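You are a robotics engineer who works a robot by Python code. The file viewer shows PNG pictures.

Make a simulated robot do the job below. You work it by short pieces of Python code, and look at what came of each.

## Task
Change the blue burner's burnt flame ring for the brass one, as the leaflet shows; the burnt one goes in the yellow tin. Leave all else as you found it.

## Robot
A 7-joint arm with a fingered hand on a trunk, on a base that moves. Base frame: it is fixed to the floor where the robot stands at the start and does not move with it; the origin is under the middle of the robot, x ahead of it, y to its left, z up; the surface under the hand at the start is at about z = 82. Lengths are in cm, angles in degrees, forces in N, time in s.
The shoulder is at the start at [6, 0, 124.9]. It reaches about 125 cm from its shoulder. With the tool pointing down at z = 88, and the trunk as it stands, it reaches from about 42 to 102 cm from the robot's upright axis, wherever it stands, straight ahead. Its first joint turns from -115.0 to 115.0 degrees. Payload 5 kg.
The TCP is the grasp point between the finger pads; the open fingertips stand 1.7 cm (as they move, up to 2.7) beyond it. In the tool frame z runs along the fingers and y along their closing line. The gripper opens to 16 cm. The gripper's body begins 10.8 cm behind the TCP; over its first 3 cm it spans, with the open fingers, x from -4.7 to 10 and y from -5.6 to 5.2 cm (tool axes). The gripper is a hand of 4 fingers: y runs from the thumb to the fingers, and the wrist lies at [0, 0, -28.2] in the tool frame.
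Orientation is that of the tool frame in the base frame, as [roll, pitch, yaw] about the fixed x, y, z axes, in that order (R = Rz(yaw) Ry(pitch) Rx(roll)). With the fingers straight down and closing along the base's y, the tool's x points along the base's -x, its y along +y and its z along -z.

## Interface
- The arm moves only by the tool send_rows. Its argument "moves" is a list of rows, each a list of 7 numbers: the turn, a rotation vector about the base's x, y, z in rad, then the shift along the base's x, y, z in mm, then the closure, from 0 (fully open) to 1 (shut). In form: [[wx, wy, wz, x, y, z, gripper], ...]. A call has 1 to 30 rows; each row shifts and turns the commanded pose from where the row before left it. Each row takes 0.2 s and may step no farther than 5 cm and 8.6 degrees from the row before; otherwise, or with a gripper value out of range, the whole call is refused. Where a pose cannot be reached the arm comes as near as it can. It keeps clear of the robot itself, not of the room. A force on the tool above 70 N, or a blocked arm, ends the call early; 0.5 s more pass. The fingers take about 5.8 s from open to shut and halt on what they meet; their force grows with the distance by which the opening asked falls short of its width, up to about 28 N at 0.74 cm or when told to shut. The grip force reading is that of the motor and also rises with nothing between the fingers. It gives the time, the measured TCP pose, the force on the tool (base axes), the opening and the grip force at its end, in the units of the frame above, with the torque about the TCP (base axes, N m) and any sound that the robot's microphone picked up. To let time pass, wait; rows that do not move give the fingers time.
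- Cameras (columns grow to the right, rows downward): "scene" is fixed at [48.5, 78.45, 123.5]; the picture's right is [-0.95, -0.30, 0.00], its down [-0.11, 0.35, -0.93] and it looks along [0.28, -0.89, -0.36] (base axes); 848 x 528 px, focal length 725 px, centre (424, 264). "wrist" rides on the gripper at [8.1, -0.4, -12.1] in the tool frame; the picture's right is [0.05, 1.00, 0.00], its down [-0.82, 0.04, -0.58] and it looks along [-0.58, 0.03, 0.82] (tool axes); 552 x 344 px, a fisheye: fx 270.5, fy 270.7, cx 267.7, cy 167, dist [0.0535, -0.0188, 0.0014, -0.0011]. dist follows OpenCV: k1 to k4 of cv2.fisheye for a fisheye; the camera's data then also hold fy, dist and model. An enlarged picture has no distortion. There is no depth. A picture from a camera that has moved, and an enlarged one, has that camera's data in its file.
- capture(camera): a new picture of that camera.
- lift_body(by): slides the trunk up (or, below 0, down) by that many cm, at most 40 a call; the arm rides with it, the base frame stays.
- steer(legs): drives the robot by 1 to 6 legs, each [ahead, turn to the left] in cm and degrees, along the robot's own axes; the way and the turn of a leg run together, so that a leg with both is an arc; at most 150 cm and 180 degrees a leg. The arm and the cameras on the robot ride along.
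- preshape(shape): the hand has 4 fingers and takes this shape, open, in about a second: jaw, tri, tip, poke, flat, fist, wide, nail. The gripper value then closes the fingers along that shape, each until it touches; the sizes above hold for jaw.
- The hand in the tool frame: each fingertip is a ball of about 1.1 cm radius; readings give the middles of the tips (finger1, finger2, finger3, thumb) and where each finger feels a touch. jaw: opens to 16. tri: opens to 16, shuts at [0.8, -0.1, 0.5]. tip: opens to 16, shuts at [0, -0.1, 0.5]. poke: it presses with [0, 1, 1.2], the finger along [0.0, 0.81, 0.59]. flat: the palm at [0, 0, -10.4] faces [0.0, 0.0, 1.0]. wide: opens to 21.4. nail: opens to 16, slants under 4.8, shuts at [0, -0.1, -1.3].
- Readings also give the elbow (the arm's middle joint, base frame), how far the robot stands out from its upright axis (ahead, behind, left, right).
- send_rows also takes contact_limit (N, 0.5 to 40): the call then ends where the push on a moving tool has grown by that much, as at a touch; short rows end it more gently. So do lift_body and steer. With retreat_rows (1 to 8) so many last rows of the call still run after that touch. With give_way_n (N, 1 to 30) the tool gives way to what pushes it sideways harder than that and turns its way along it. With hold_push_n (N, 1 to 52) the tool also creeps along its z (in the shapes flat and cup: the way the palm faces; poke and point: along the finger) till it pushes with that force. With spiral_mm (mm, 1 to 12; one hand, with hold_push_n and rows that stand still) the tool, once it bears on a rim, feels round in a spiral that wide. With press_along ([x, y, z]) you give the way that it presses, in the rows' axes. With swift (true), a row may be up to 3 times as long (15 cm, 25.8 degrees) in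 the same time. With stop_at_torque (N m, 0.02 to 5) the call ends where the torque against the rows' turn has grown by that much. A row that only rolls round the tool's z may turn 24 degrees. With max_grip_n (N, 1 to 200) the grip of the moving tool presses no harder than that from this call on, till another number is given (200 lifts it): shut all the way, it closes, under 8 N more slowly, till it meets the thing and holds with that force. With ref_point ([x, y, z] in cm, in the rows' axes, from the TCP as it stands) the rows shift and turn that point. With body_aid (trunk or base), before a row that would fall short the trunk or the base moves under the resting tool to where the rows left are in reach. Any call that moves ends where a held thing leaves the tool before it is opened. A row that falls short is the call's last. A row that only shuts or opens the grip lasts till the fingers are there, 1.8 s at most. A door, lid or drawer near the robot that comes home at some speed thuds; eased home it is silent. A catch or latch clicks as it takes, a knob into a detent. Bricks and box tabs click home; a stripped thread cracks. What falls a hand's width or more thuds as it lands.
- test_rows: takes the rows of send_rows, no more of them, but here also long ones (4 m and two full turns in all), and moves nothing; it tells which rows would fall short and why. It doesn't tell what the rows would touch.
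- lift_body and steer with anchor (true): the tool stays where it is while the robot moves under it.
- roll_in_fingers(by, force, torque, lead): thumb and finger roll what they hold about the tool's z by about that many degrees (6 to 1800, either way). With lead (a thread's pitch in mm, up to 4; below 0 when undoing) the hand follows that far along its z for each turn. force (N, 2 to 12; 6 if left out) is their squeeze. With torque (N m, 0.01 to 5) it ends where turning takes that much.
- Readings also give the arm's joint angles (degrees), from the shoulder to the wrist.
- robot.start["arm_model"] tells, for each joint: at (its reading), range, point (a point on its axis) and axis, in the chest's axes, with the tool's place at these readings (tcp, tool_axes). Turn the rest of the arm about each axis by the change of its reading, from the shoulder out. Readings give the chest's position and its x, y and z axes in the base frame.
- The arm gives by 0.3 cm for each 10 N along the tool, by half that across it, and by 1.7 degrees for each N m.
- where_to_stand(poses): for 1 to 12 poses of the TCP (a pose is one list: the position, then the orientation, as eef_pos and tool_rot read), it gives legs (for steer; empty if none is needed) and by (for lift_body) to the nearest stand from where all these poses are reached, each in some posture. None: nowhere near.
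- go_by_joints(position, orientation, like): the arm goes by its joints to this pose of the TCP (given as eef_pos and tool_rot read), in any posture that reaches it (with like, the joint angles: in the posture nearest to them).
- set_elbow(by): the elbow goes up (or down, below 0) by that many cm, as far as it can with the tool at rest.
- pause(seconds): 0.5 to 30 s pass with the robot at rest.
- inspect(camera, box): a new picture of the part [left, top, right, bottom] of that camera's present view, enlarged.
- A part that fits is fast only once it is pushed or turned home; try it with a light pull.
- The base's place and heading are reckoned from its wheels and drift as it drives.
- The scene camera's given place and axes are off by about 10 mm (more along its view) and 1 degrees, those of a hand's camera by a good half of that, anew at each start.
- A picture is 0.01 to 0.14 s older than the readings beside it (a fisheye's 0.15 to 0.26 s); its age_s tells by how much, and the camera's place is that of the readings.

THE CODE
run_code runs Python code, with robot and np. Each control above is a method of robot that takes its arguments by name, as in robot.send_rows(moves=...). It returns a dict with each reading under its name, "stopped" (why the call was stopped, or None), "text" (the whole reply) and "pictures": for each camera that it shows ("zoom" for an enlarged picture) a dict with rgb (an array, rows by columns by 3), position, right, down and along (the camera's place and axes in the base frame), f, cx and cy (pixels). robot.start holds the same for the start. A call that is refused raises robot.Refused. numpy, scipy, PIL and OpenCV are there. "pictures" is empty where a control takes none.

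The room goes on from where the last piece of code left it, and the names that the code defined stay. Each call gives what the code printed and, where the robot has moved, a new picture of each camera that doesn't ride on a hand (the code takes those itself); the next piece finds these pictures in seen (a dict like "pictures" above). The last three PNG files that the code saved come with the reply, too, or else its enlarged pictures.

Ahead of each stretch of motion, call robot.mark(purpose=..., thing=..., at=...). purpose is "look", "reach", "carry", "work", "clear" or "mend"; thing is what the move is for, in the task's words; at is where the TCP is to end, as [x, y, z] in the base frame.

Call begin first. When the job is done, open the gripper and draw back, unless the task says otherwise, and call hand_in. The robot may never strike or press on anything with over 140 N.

Request:
begin()

```text
The code runs in /workdir/runs/start0.
clock: 0.0
eef_pos: [63.61, 9.1, 111.09]
tool_rot: [-179.9, 0.0, -180.0]
ft_force: [0.3, -0.8, 0.6]
torque: [0.02, 0.02, 0.01]
width: 16.01
grasp_force: 0.0
shape: jaw
fingertips: [[3.06, 9.02, 0.74], [0.07, 8.95, 0.71], [-2.98, 8.97, 0.7], [0.02, -9.19, 0.45]]
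joint angles: [4.6, 23.3, 16.6, 113.3, -9.3, 44.6, -72.7]
elbow: [29.57, -0.57, 168.96]
trunk travel left (down, up): [-60.4, 38.6]
robot x, y, heading: [0.16, 0.1, -0.0]
stands out: [70.0, 31.0, 35.0, 35.0]
chest position: [0.04, -0.01, 124.85]
chest axes: [[1.0, 0.0, -0.0001], [0.0, 1.0, -0.0001], [0.0001, 0.0001, 1.0]]
at 0 s; pictures: scene
```

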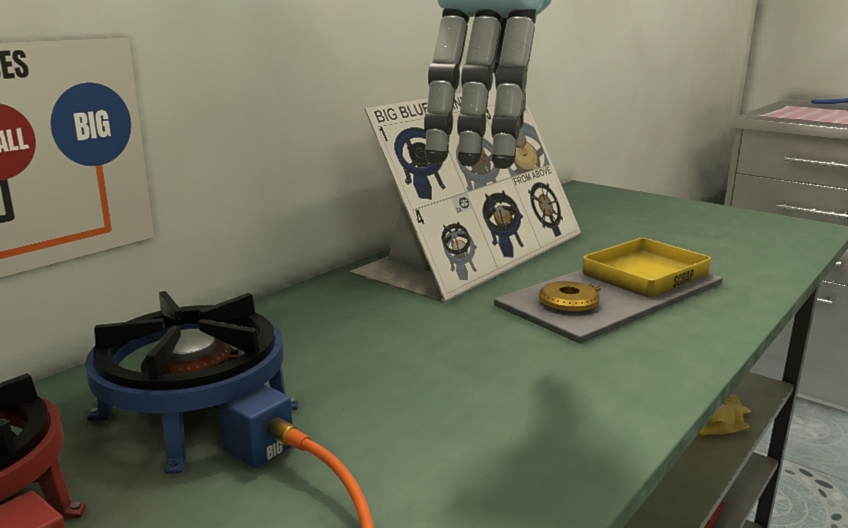

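```python
from PIL import Image
import cv2
def save(p,name): Image.fromarray(p['rgb']).save(name)
print(robot.start.keys())
p=robot.start['pictures']['scene']; print({k:v for k,v in p.items() if k!='rgb'})
r=robot.inspect(camera='scene',box=[360,80,600,310]); save(r['pictures']['zoom'],'a.png')
r=robot.inspect(camera='scene',box=[70,270,330,490]); save(r['pictures']['zoom'],'b.png')
r=robot.capture(camera='wrist'); save(r['pictures']['wrist'],'c.png'); print({k:v for k,v in r['pictures']['wrist'].items() if k!='rgb'})
print(robot.start['arm_model'])
```

```text
dict_keys(['stopped', 'text', 'clock', 'eef_pos', 'tool_rot', 'ft_force', 'torque', 'width', 'grasp_force', 'shape', 'fingertips', 'joint angles', 'elbow', 'trunk travel left (down, up)', 'robot x, y, heading', 'stands out', 'chest position', 'chest axes', 'pictures', 'arm_model'])
{'position': array([ 48.5 ,  78.45, 123.5 ]), 'right': array([-0.9534, -0.3016,  0.    ]), 'down': array([-0.1095,  0.3462, -0.9318]), 'along': array([ 0.281 , -0.8884, -0.3631]), 'f': 725.3, 'cx': 424.0, 'cy': 264.0, 'age_s': 0.094}
{'position': array([ 55.38,   8.79, 123.23]), 'right': array([-0.0522,  0.9987, -0.0025]), 'down': array([0.8154, 0.0441, 0.5773]), 'along': array([ 0.5767,  0.028 , -0.8165]), 'f': 270.5, 'cx': 267.7, 'cy': 167.0, 'fy': 270.7, 'dist': array([ 0.0535, -0.0188,  0.0014, -0.0011]), 'model': 'fisheye', 'age_s': 0.238}
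{'at': [4.63, 23.27, 16.58, 113.33, -9.29, 44.64, -72.71], 'range': [[-112.0, 112.0], [-18.0, 155.0], [-147.0, 147.0], [2.0, 147.0], [-164.0, 164.0], [-115.0, 115.0], [-172.0, 172.0]], 'point': [[5.99, -0.01, -9.99], [5.99, -0.01, 0.01], [11.89, -0.49, 13.77], [29.53, -0.68, 44.23], [42.53, 2.63, 36.74], [63.56, 9.17, 14.45], [63.57, 9.16, 7.45]], 'axis': [[0.0001, 0.0001, -1.0], [0.0806, 0.9967, 0.0001], [0.3937, -0.0319, 0.9187], [-0.1839, 0.9764, 0.1128], [0.6712, 0.2086, -0.7114], [-0.2974, 0.9548, -0.0006], [0.0004, -0.0005, -1.0]], 'slides': [False, False, False, False, False, False, False], 'tcp': [63.57, 9.15, -13.72], 'tool_axes': [[-1.0, -0.0002, -0.0004], [-0.0002, 1.0, -0.0005], [0.0004, -0.0005, -1.0]]}
at 0 s; pictures: a.png, b.png, c.png
```

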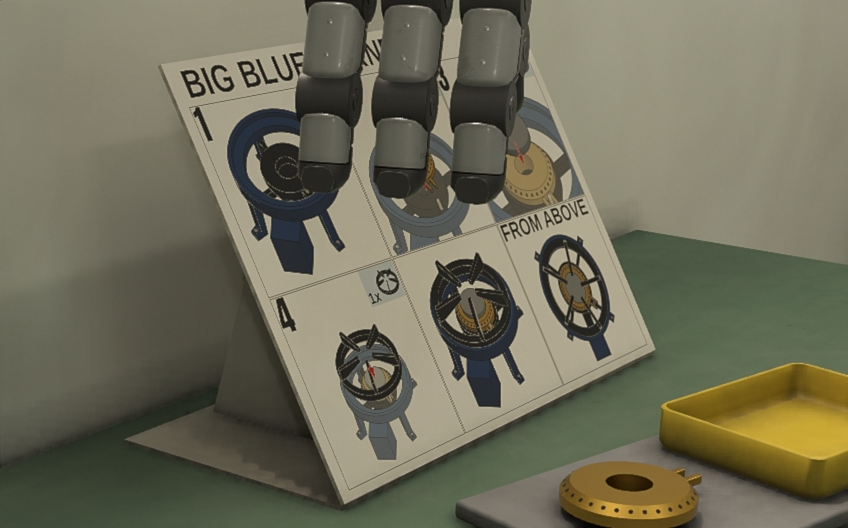

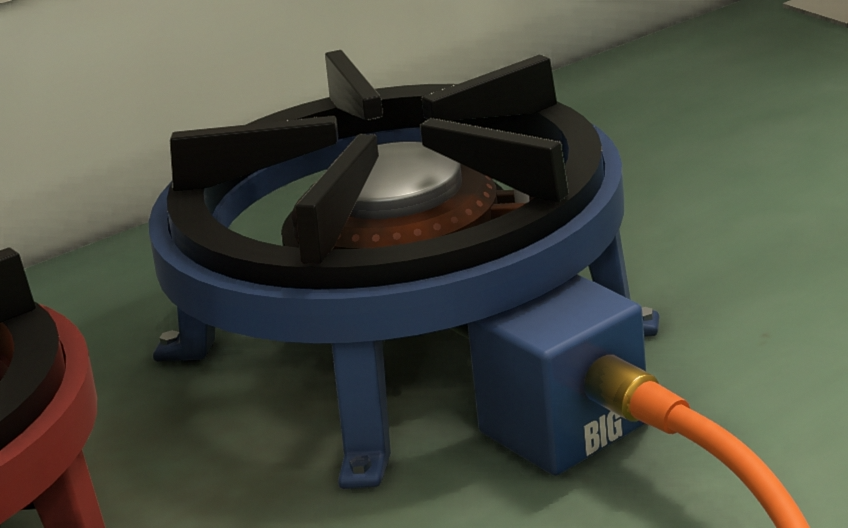

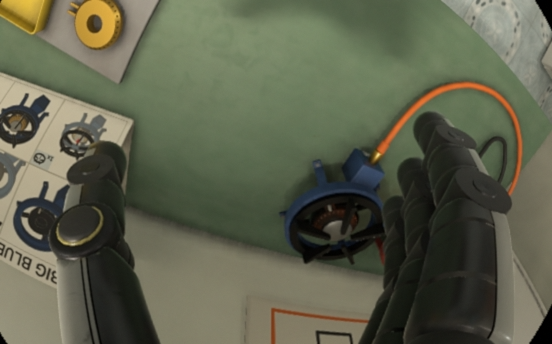

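```python
def zoom(cam,box,name):
    r=robot.inspect(camera=cam,box=box); p=r['pictures']['zoom']; save(p,name); return p
z1=zoom('scene',[410,160,590,300],'a.png')
z2=zoom('wrist',[0,60,160,300],'b.png'); Image.fromarray(z2['rgb'][::-1,::-1]).save('b.png')
z3=zoom('scene',[520,230,730,340],'c.png')
print({k:v for k,v in z2.items() if k!='rgb'}, z2['rgb'].shape)
print({k:v for k,v in z3.items() if k!='rgb'}, z3['rgb'].shape)
```

```text
{'position': array([ 55.38,   8.79, 123.23]), 'right': array([-0.0522,  0.9987, -0.0025]), 'down': array([0.8154, 0.0441, 0.5773]), 'along': array([ 0.5767,  0.028 , -0.8165]), 'f': 388.7, 'cx': 671.7, 'cy': 239.2, 'age_s': 0.238} (552, 552, 3)
{'position': array([ 48.5 ,  78.45, 123.5 ]), 'right': array([-0.9534, -0.3016,  0.    ]), 'down': array([-0.1095,  0.3462, -0.9318]), 'along': array([ 0.281 , -0.8884, -0.3631]), 'f': 2929.0, 'cx': -387.7, 'cy': 179.2, 'age_s': 0.094} (528, 848, 3)
at 0 s; pictures: a.png, b.png, c.png
```

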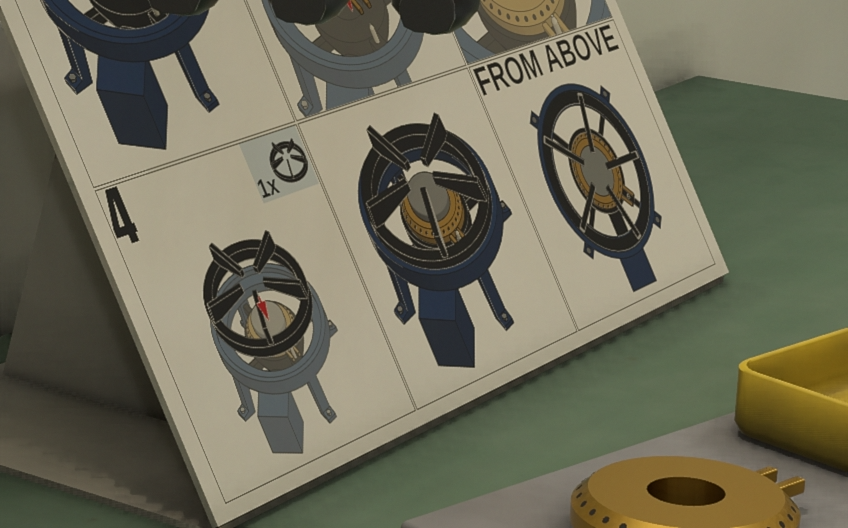

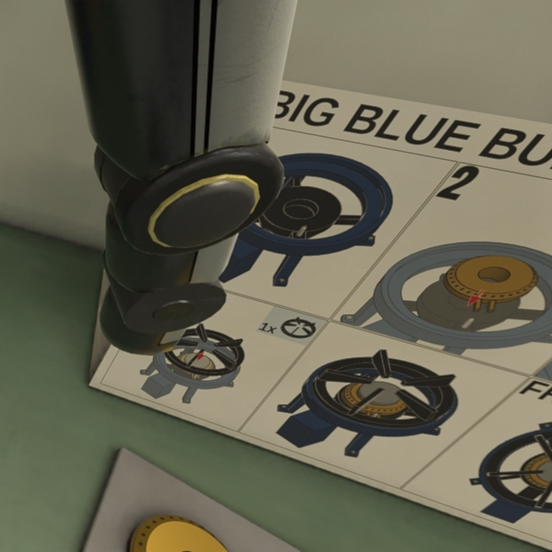

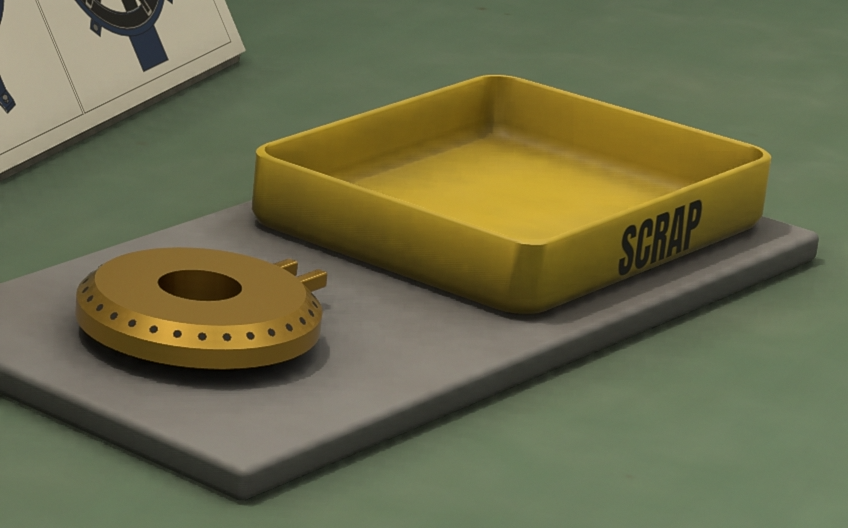

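```python
def zoomw(box,name,flip=True,sc=1.6):
    p=zoom('wrist',box,name)
    im=p['rgb'][::-1,::-1] if flip else p['rgb']
    Image.fromarray(im).resize((int(im.shape[1]*sc),int(im.shape[0]*sc)),Image.LANCZOS).save(name); return p
z=zoomw([0,130,60,230],'a.png')
z=zoomw([0,85,110,175],'b.png')
z=zoomw([270,140,400,275],'c.png')
zb=z; print({k:v for k,v in z.items() if k!='rgb'}, z['rgb'].shape)
```

```text
{'position': array([ 55.38,   8.79, 123.23]), 'right': array([-0.0522,  0.9987, -0.0025]), 'down': array([0.8154, 0.0441, 0.5773]), 'along': array([ 0.5767,  0.028 , -0.8165]), 'f': 988.4, 'cx': -1.8, 'cy': 105.8, 'age_s': 0.238} (552, 552, 3)
at 0 s; pictures: a.png, b.png, c.png
```

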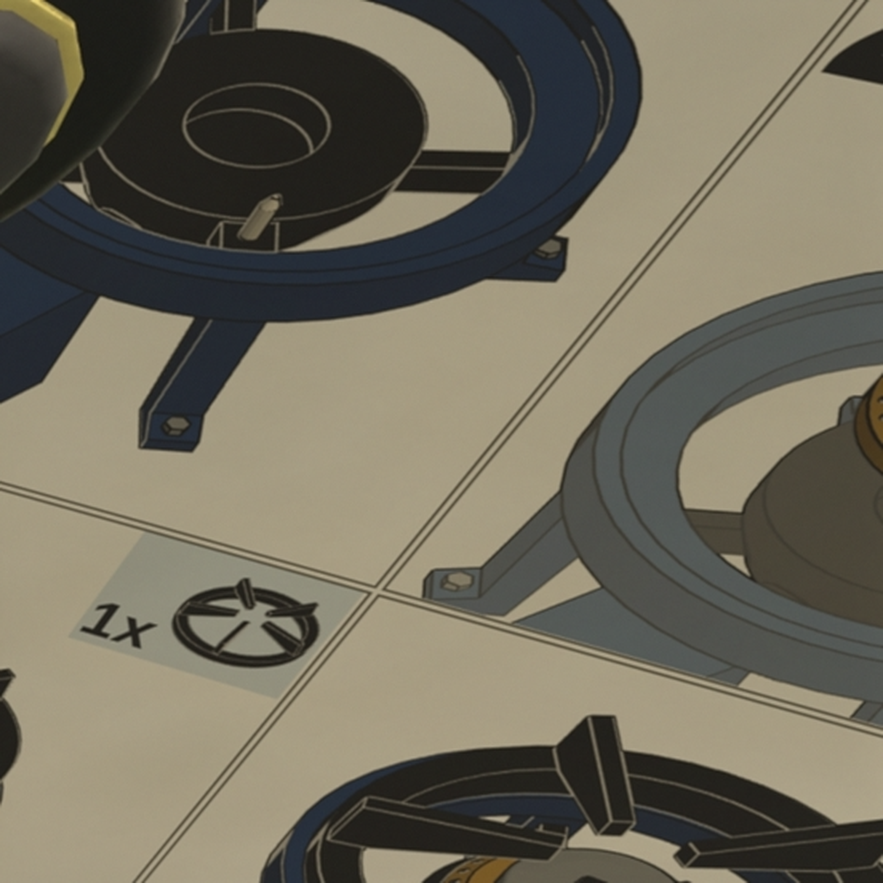

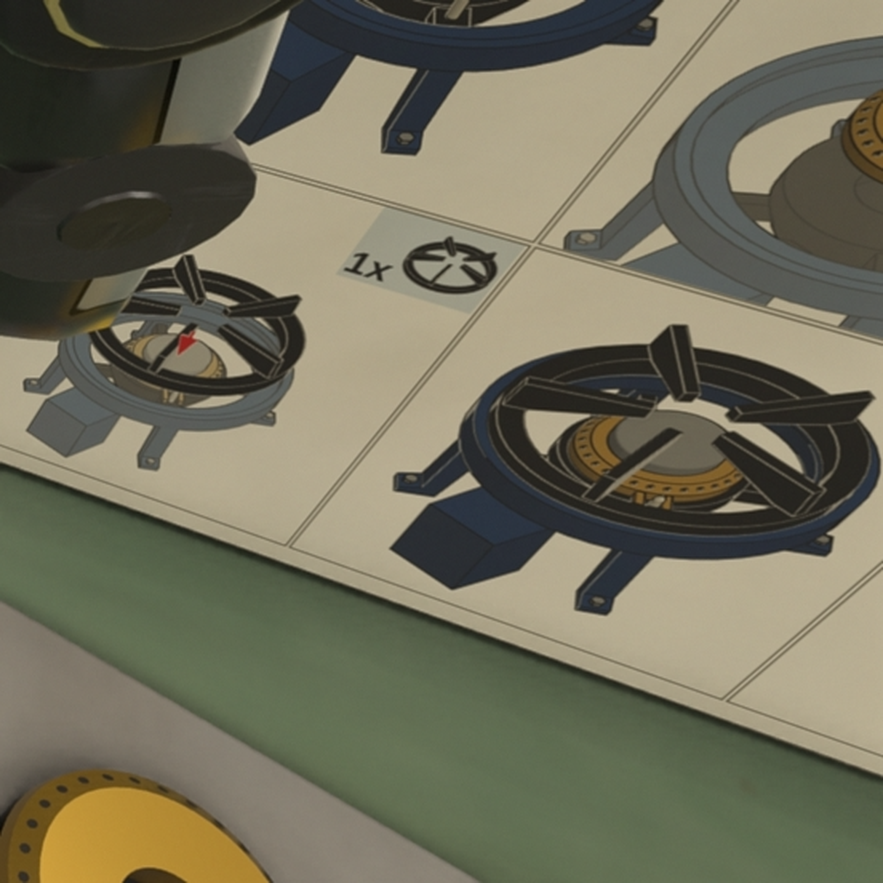

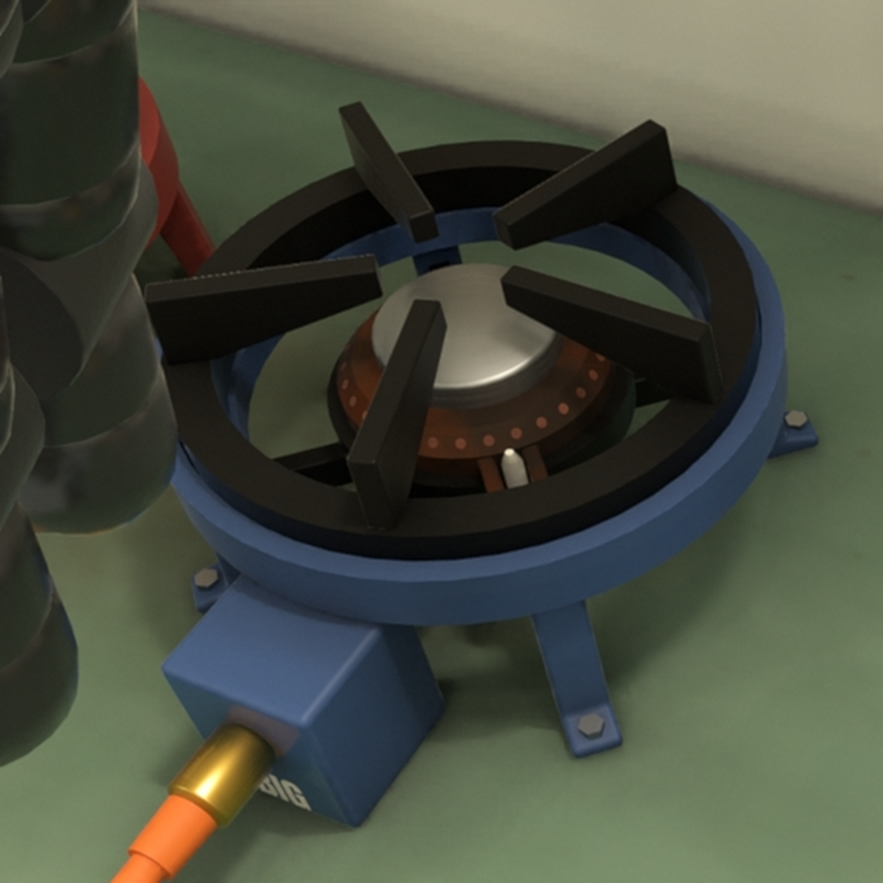

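```python
z=zoomw([220,270,440,344],'a.png')
z=zoomw([380,0,552,260],'b.png')
zr=zoomw([40,0,150,80],'c.png'); print({k:v for k,v in zr.items() if k!='rgb'}, zr['rgb'].shape)
```

```text
{'position': array([ 55.38,   8.79, 123.23]), 'right': array([-0.0522,  0.9987, -0.0025]), 'down': array([0.8154, 0.0441, 0.5773]), 'along': array([ 0.5767,  0.028 , -0.8165]), 'f': 686.8, 'cx': 878.1, 'cy': 718.1, 'age_s': 0.238} (552, 552, 3)
at 0 s; pictures: a.png, b.png, c.png
```

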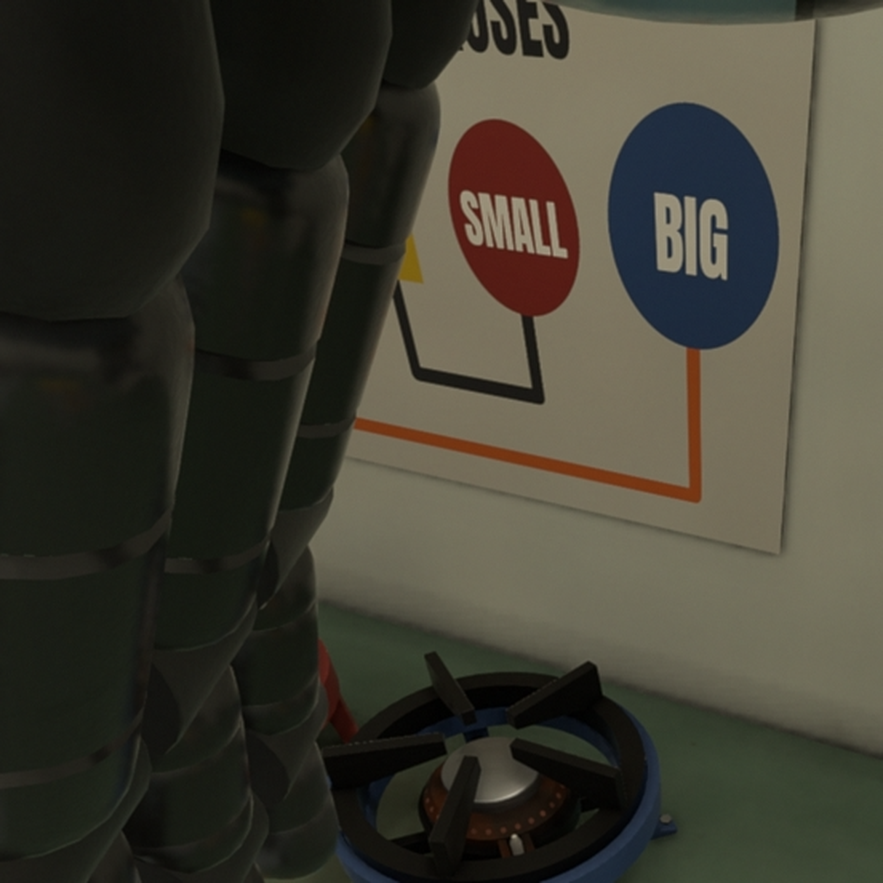

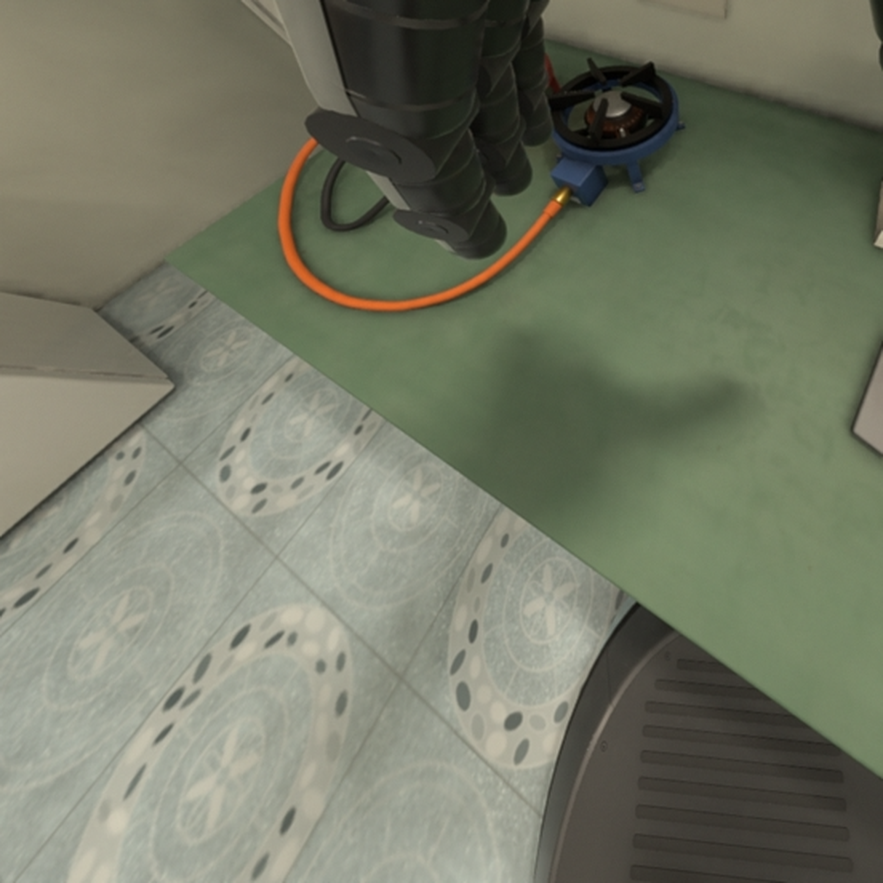

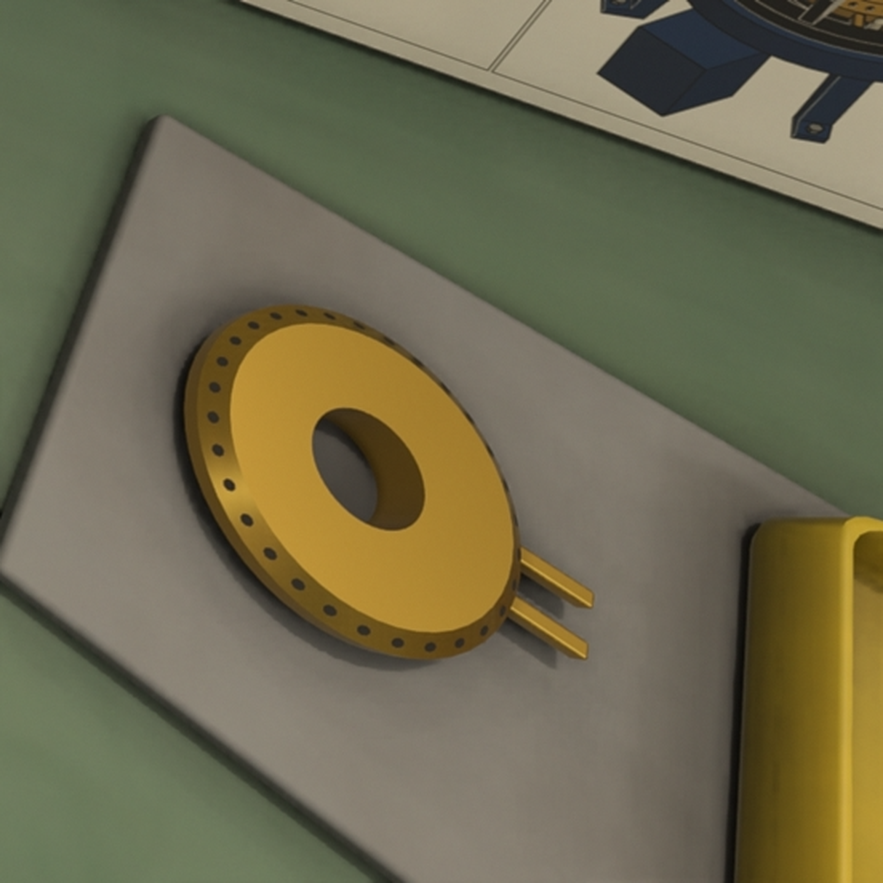

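```python
def ray(p,u,v):
    if p.get('model')=='fisheye':
        K=np.array([[p['f'],0,p['cx']],[0,p['fy'],p['cy']],[0,0,1]])
        x,y=cv2.fisheye.undistortPoints(np.array([[[u,v]]],float),K,np.array(p['dist']))[0,0]
    else:
        x=(u-p['cx'])/p['f']; y=(v-p['cy'])/p['f']
    d=x*np.array(p['right'])+y*np.array(p['down'])+np.array(p['along'])
    return np.array(p['position'],float), d/np.linalg.norm(d)
def onz(p,u,v,z):
    o,d=ray(p,u,v); return o+d*(z-o[2])/d[2]
def proj(p,P):
    P=np.atleast_2d(P)-np.array(p['position'])
    M=np.array([p['right'],p['down'],p['along']]).T
    c=np.linalg.solve(M,P.T).T
    if p.get('model')=='fisheye':
        r=np.hypot(c[:,0],c[:,1]); th=np.arctan2(r,c[:,2]); k=p['dist']
        td=th*(1+k[0]*th**2+k[1]*th**4+k[2]*th**6+k[3]*th**8)
        return np.stack([p['f']*td*c[:,0]/r+p['cx'],p['fy']*td*c[:,1]/r+p['cy']],1)
    return np.stack([p['f']*c[:,0]/c[:,2]+p['cx'],p['f']*c[:,1]/c[:,2]+p['cy']],1)
def tri(*obs):
    A=np.zeros((3,3));b=np.zeros(3);rs=[]
    for p,u,v in obs:
        o,d=ray(p,u,v);M=np.eye(3)-np.outer(d,d);A+=M;b+=M@o;rs.append((o,M))
    X=np.linalg.solve(A,b); return X,[round(float(np.linalg.norm(M@(X-o))),2) for o,M in rs]
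def view(cam,box,name,flip=False,sc=1.6):
    # enlarged picture, optionally turned by 180 deg and scaled; camera data follow
    p=dict(robot.inspect(camera=cam,box=[int(round(b)) for b in box])['pictures']['zoom'])
    im=p['rgb'];h,w=im.shape[:2]
    if flip:
        im=im[::-1,::-1]; p['cx']=w-1-p['cx']; p['cy']=h-1-p['cy']; p['right']=-np.array(p['right']); p['down']=-np.array(p['down'])
    im=np.array(Image.fromarray(im).resize((int(round(w*sc)),int(round(h*sc))),Image.LANCZOS))
    p['f']*=sc; p['cx']=(p['cx']+.5)*sc-.5; p['cy']=(p['cy']+.5)*sc-.5; p['rgb']=im; p['cam']=cam; p['flip']=flip
    if name: save(p,name)
    return p
def gam(im,g=0.6): return (255*(im/255.)**g).astype(np.uint8)
S1=view('scene',[75,280,315,480],None,sc=1.8); Image.fromarray(gam(S1['rgb'])).save('a.png')
W1=view('wrist',[270,140,400,275],None,flip=True,sc=2); Image.fromarray(gam(W1['rgb'])).save('b.png')
print(S1['rgb'].shape,W1['rgb'].shape)
```

```text
(950, 1526, 3) (1104, 1104, 3)
at 0 s; pictures: a.png, b.png
```

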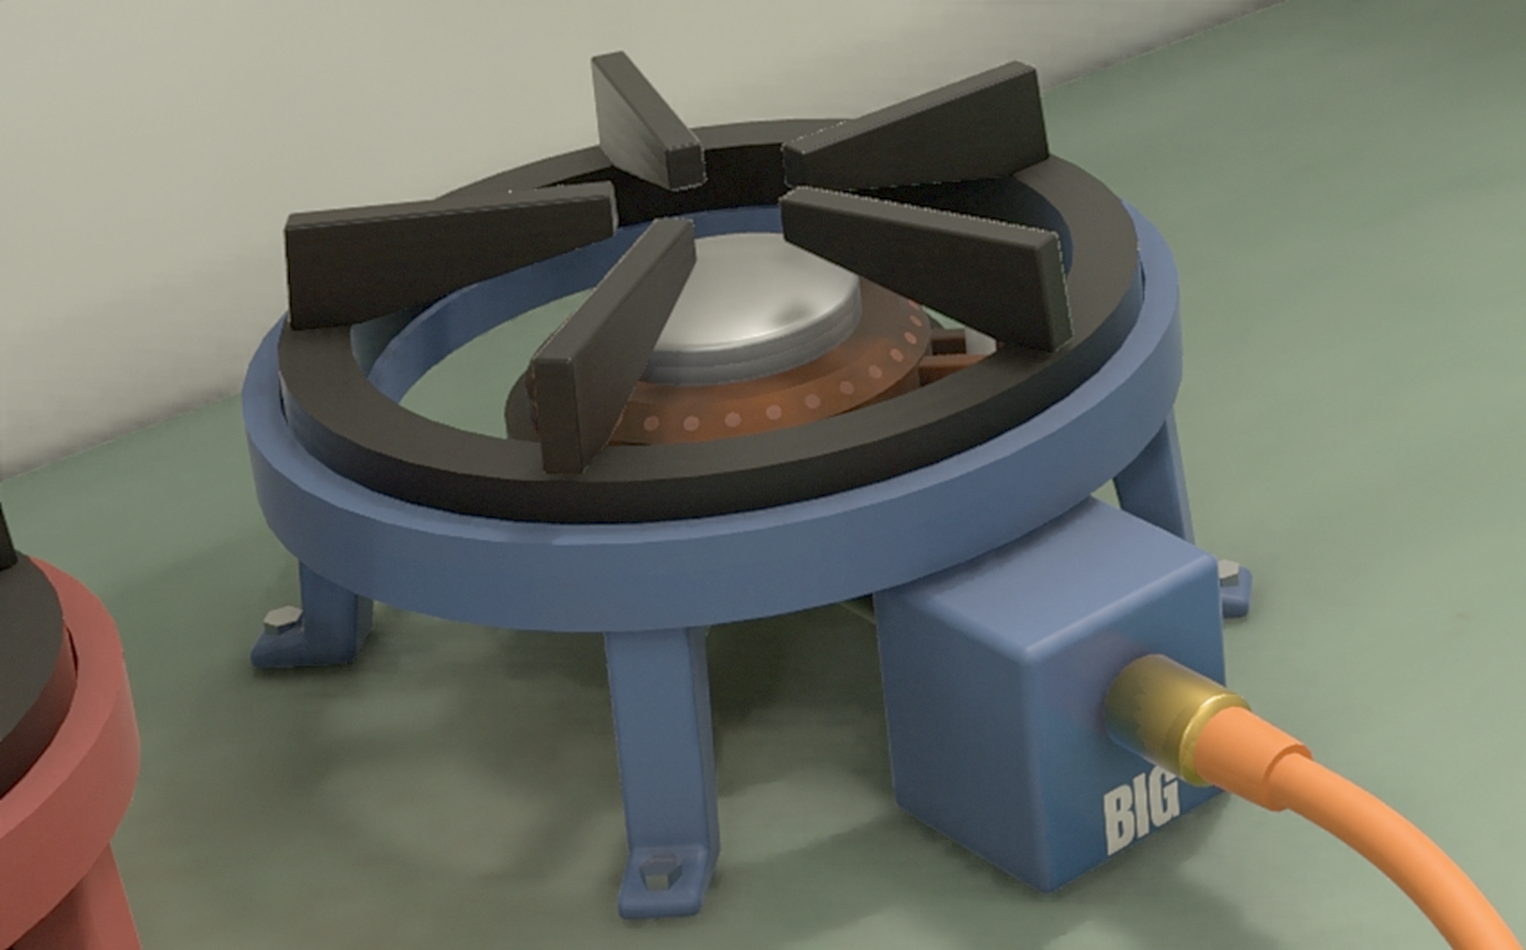

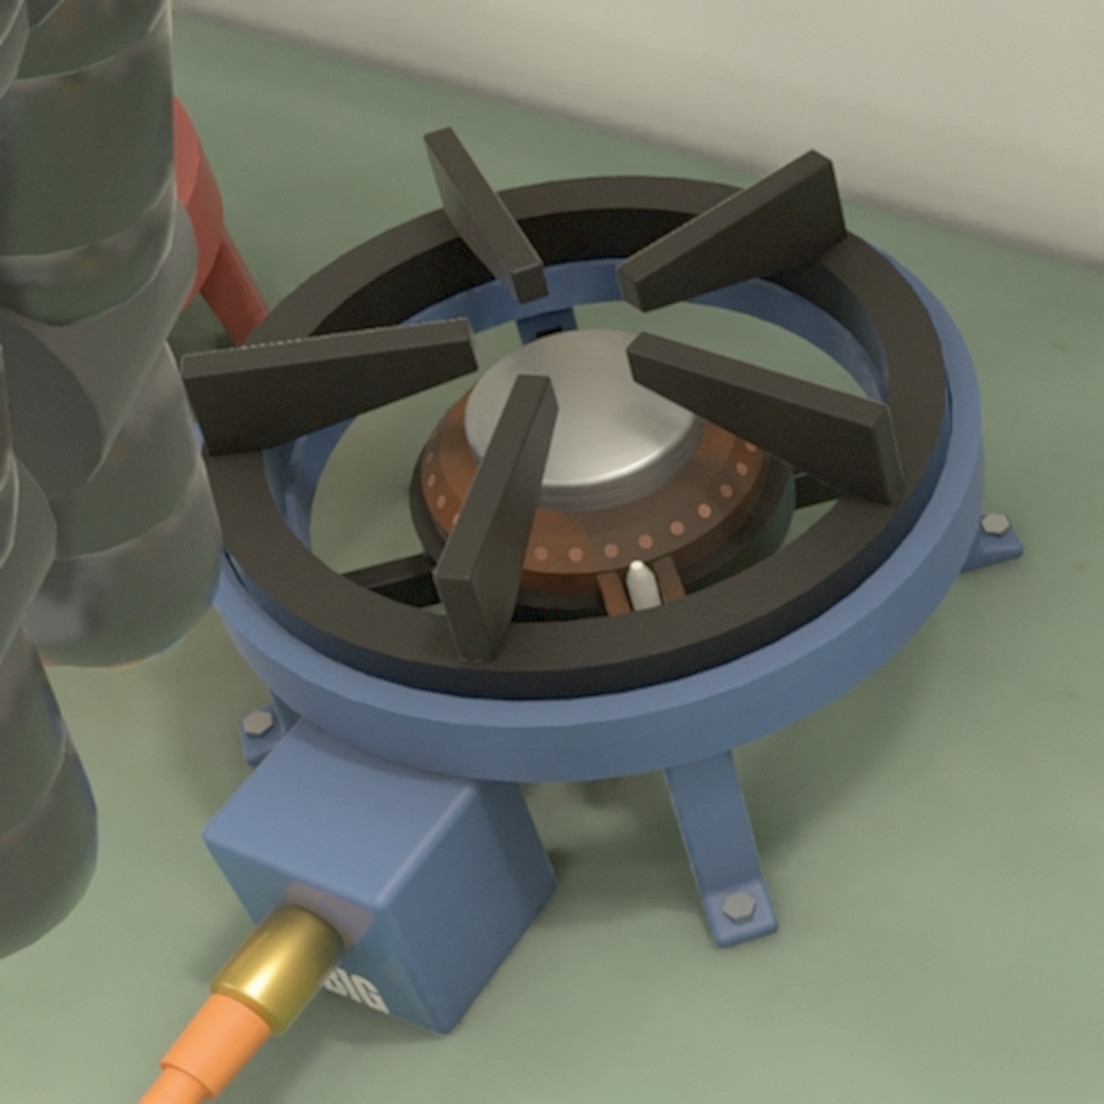

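```python
np.set_printoptions(precision=2,suppress=True,linewidth=150)
pairs={'oA':((553,360),(183,366)),'oB':((1047,238),(454,576)),'oC':((1025,64),(880,412)),'oD':((608,54),(823,155)),'oE':((288,221),(437,131)),
'iA':((674,222),(468,327)),'iB':((790,194),(533,377)),'iC':((792,149),(635,341)),'iD':((683,148),(625,271)),'iE':((611,190),(527,270)),
'b1':((660,866),(258,720)),'b2':((1224,568),(739,905)),'box1':((1028,655),(204,836)),'box2':((1217,560),(378,905))}
T={}
for k,(a,b) in pairs.items():
    T[k],e=tri((S1,*a),(W1,*b)); print(k,T[k],e)
O=np.array([T['o'+k] for k in 'ABCDE']);I=np.array([T['i'+k] for k in 'ABCDE'])
c=O.mean(0);print(c,I.mean(0))
for Q in (O,I): print(np.linalg.norm((Q-c)[:,:2],axis=1),np.degrees(np.arctan2(*(Q-c)[:,1::-1].T)))
S2=view('scene',[485,215,735,360],'a.png',sc=1.8)
W2=view('wrist',[0,0,170,100],'b.png',flip=True,sc=2)
```

```text
oA [89.3  31.37 93.03] [0.67, 0.67]
oB [83.32 23.79 92.83] [0.69, 0.69]
oC [88.74 15.51 92.68] [0.87, 0.87]
oD [97.96 18.02 92.81] [0.86, 0.86]
oE [98.34 27.81 93.01] [0.75, 0.75]
iA [91.02 25.31 92.88] [0.77, 0.77]
iB [89.5  23.47 92.85] [0.73, 0.73]
iC [90.84 21.41 92.81] [0.77, 0.77]
iD [93.13 22.06 92.88] [0.84, 0.84]
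iE [93.17 24.41 92.88] [0.76, 0.76]
b1 [87.48 32.72 82.89] [0.57, 0.57]
b2 [82.48 19.24 82.47] [0.63, 0.63]
box1 [80.45 30.24 87.41] [0.52, 0.52]
box2 [78.82 25.91 87.27] [0.59, 0.59]
[91.53 23.3  92.87] [91.53 23.33 92.86]
[8.38 8.23 8.27 8.32 8.17] [ 105.47  176.59 -109.72  -39.41   33.51]
[2.07 2.04 2.02 2.02 1.97] [ 104.21  175.18 -110.02  -37.84   34.17]
at 0 s; pictures: a.png, b.png
```

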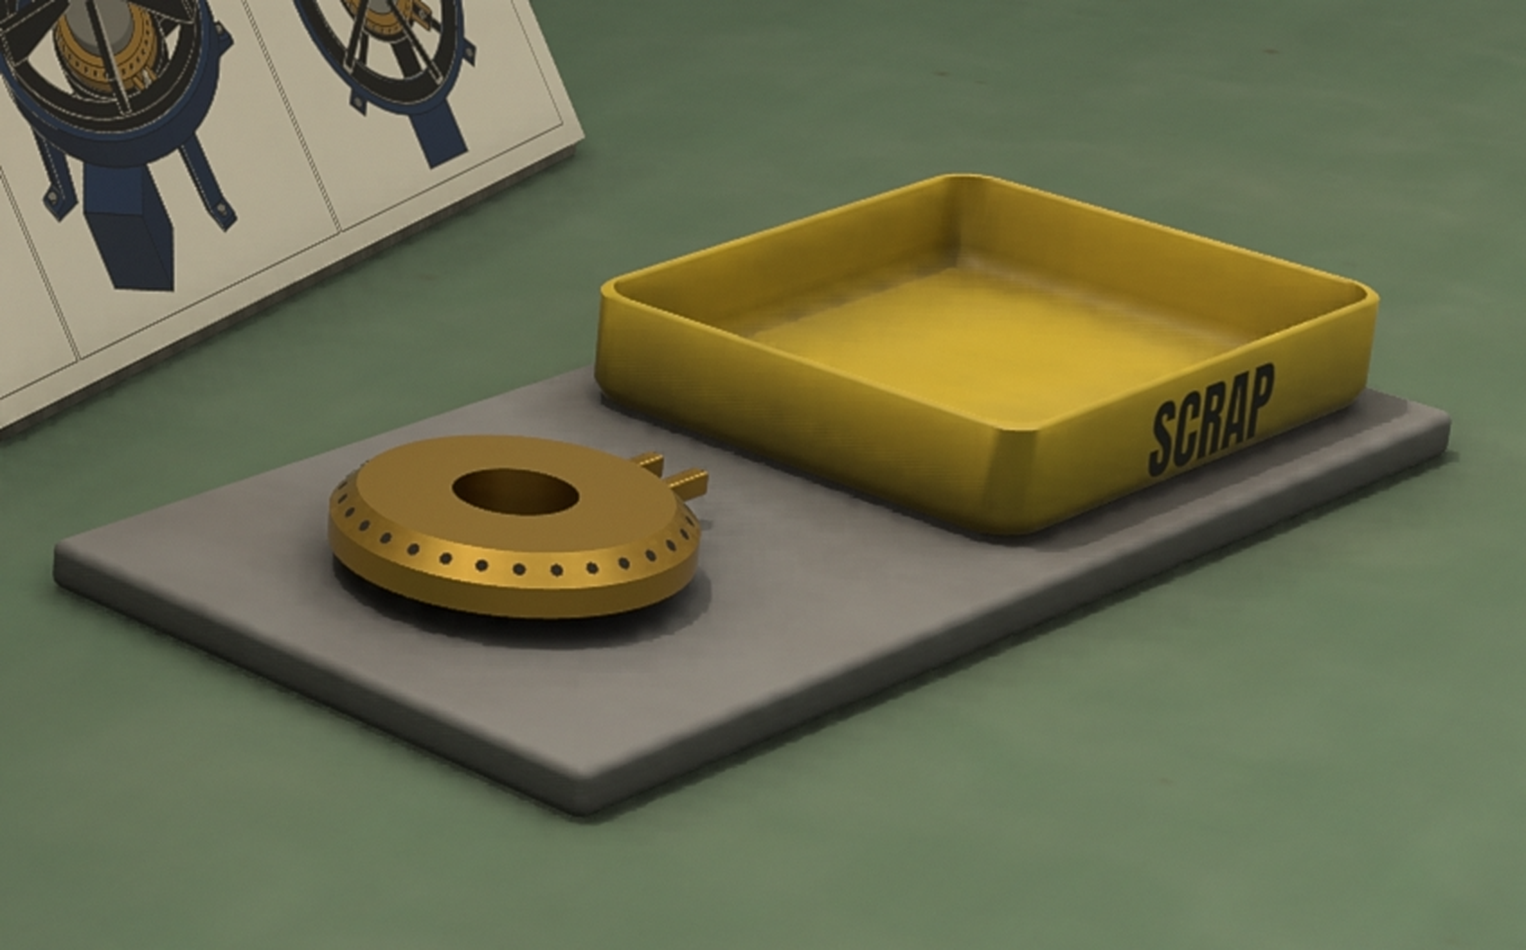

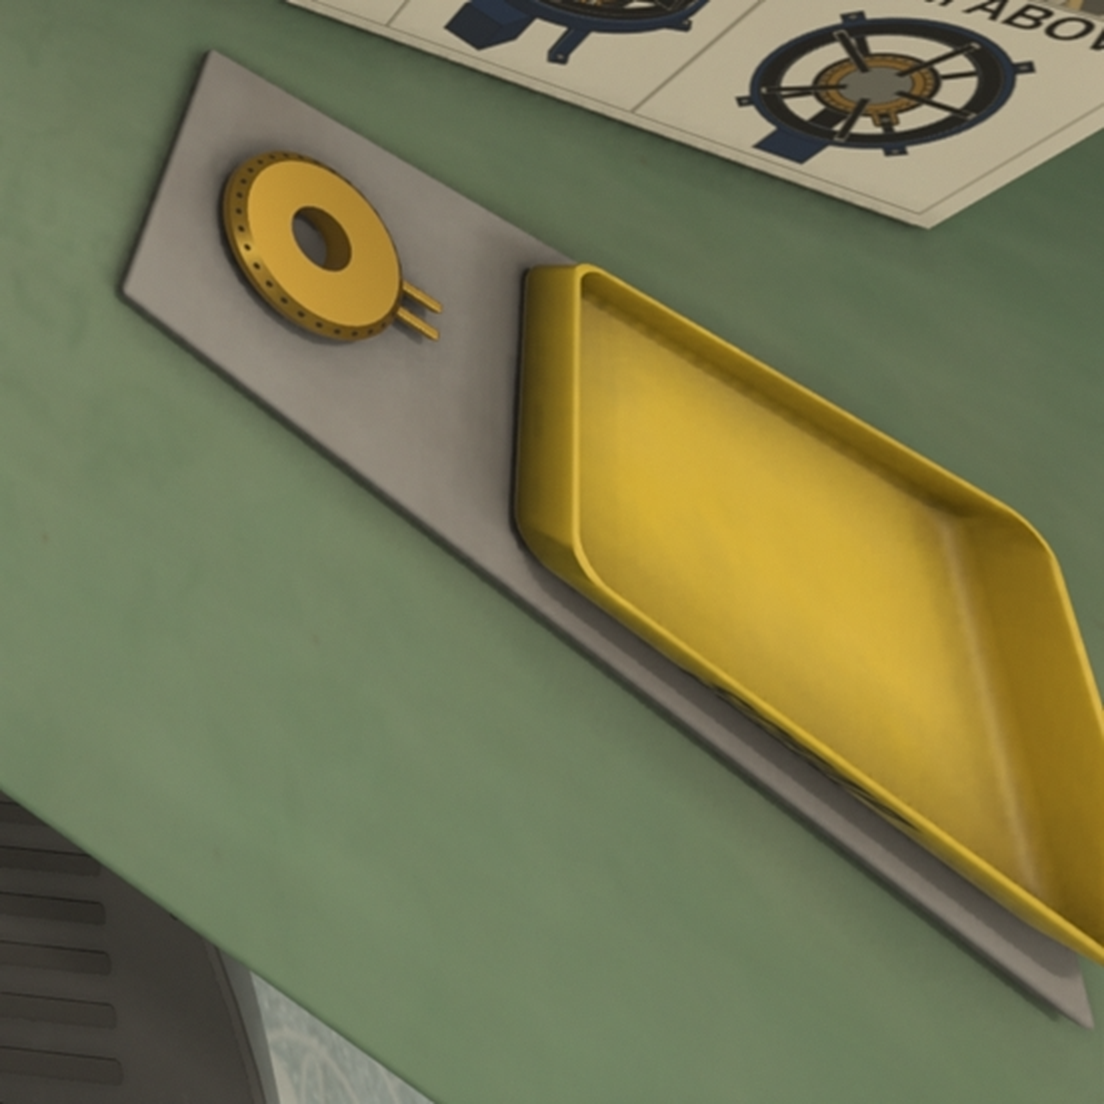

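```python
from scipy.spatial.transform import Rotation as Rot
def Rt(rpy): return Rot.from_euler('xyz',rpy,degrees=True).as_matrix()
st=robot.start
S3=view('scene',[410,90,550,178],None,sc=1.8)
im=gam(S3['rgb']).copy()
tips=np.array(st['eef_pos'])+np.array(st['fingertips'])@Rt(st['tool_rot']).T
for t,(u,v) in zip(tips,proj(S3,tips)):
    cv2.circle(im,(int(u),int(v)),int(1.1*S3['f']/np.dot(t-S3['position'],S3['along'])),(255,0,0),1)
Image.fromarray(im).save('a.png')
W3=view('wrist',[60,120,150,210],None,flip=True,sc=1.4); W4=view('wrist',[370,100,490,230],None,flip=True,sc=1.4)
def ballpts(p,t,r=1.1):
    d=t-p['position'];L=np.linalg.norm(d);d=d/L;a=np.cross(d,[0,0,1.]);a/=np.linalg.norm(a);b=np.cross(d,a)
    th=np.linspace(0,2*np.pi,60);rr=r*np.sqrt(1-(r/L)**2)
    return t-d*r*r/L+rr*(np.outer(np.cos(th),a)+np.outer(np.sin(th),b))
def draw(im,p,P,col=(255,0,0),closed=False):
    cv2.polylines(im,[np.round(proj(p,P)*8).astype(np.int32)],closed,col,1,cv2.LINE_AA,3)
ims=[]
for W in (W4,W3):
    im=gam(W['rgb']).copy()
    for t in tips: draw(im,W,ballpts(W,t))
    ims.append(im)
Image.fromarray(np.hstack(ims)).save('b.png')
S4=view('scene',[140,315,270,396],None,sc=1.8); Image.fromarray(gam(S4['rgb'])).save('c.png')
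```

```text
at 0 s; pictures: a.png, b.png, c.png
```

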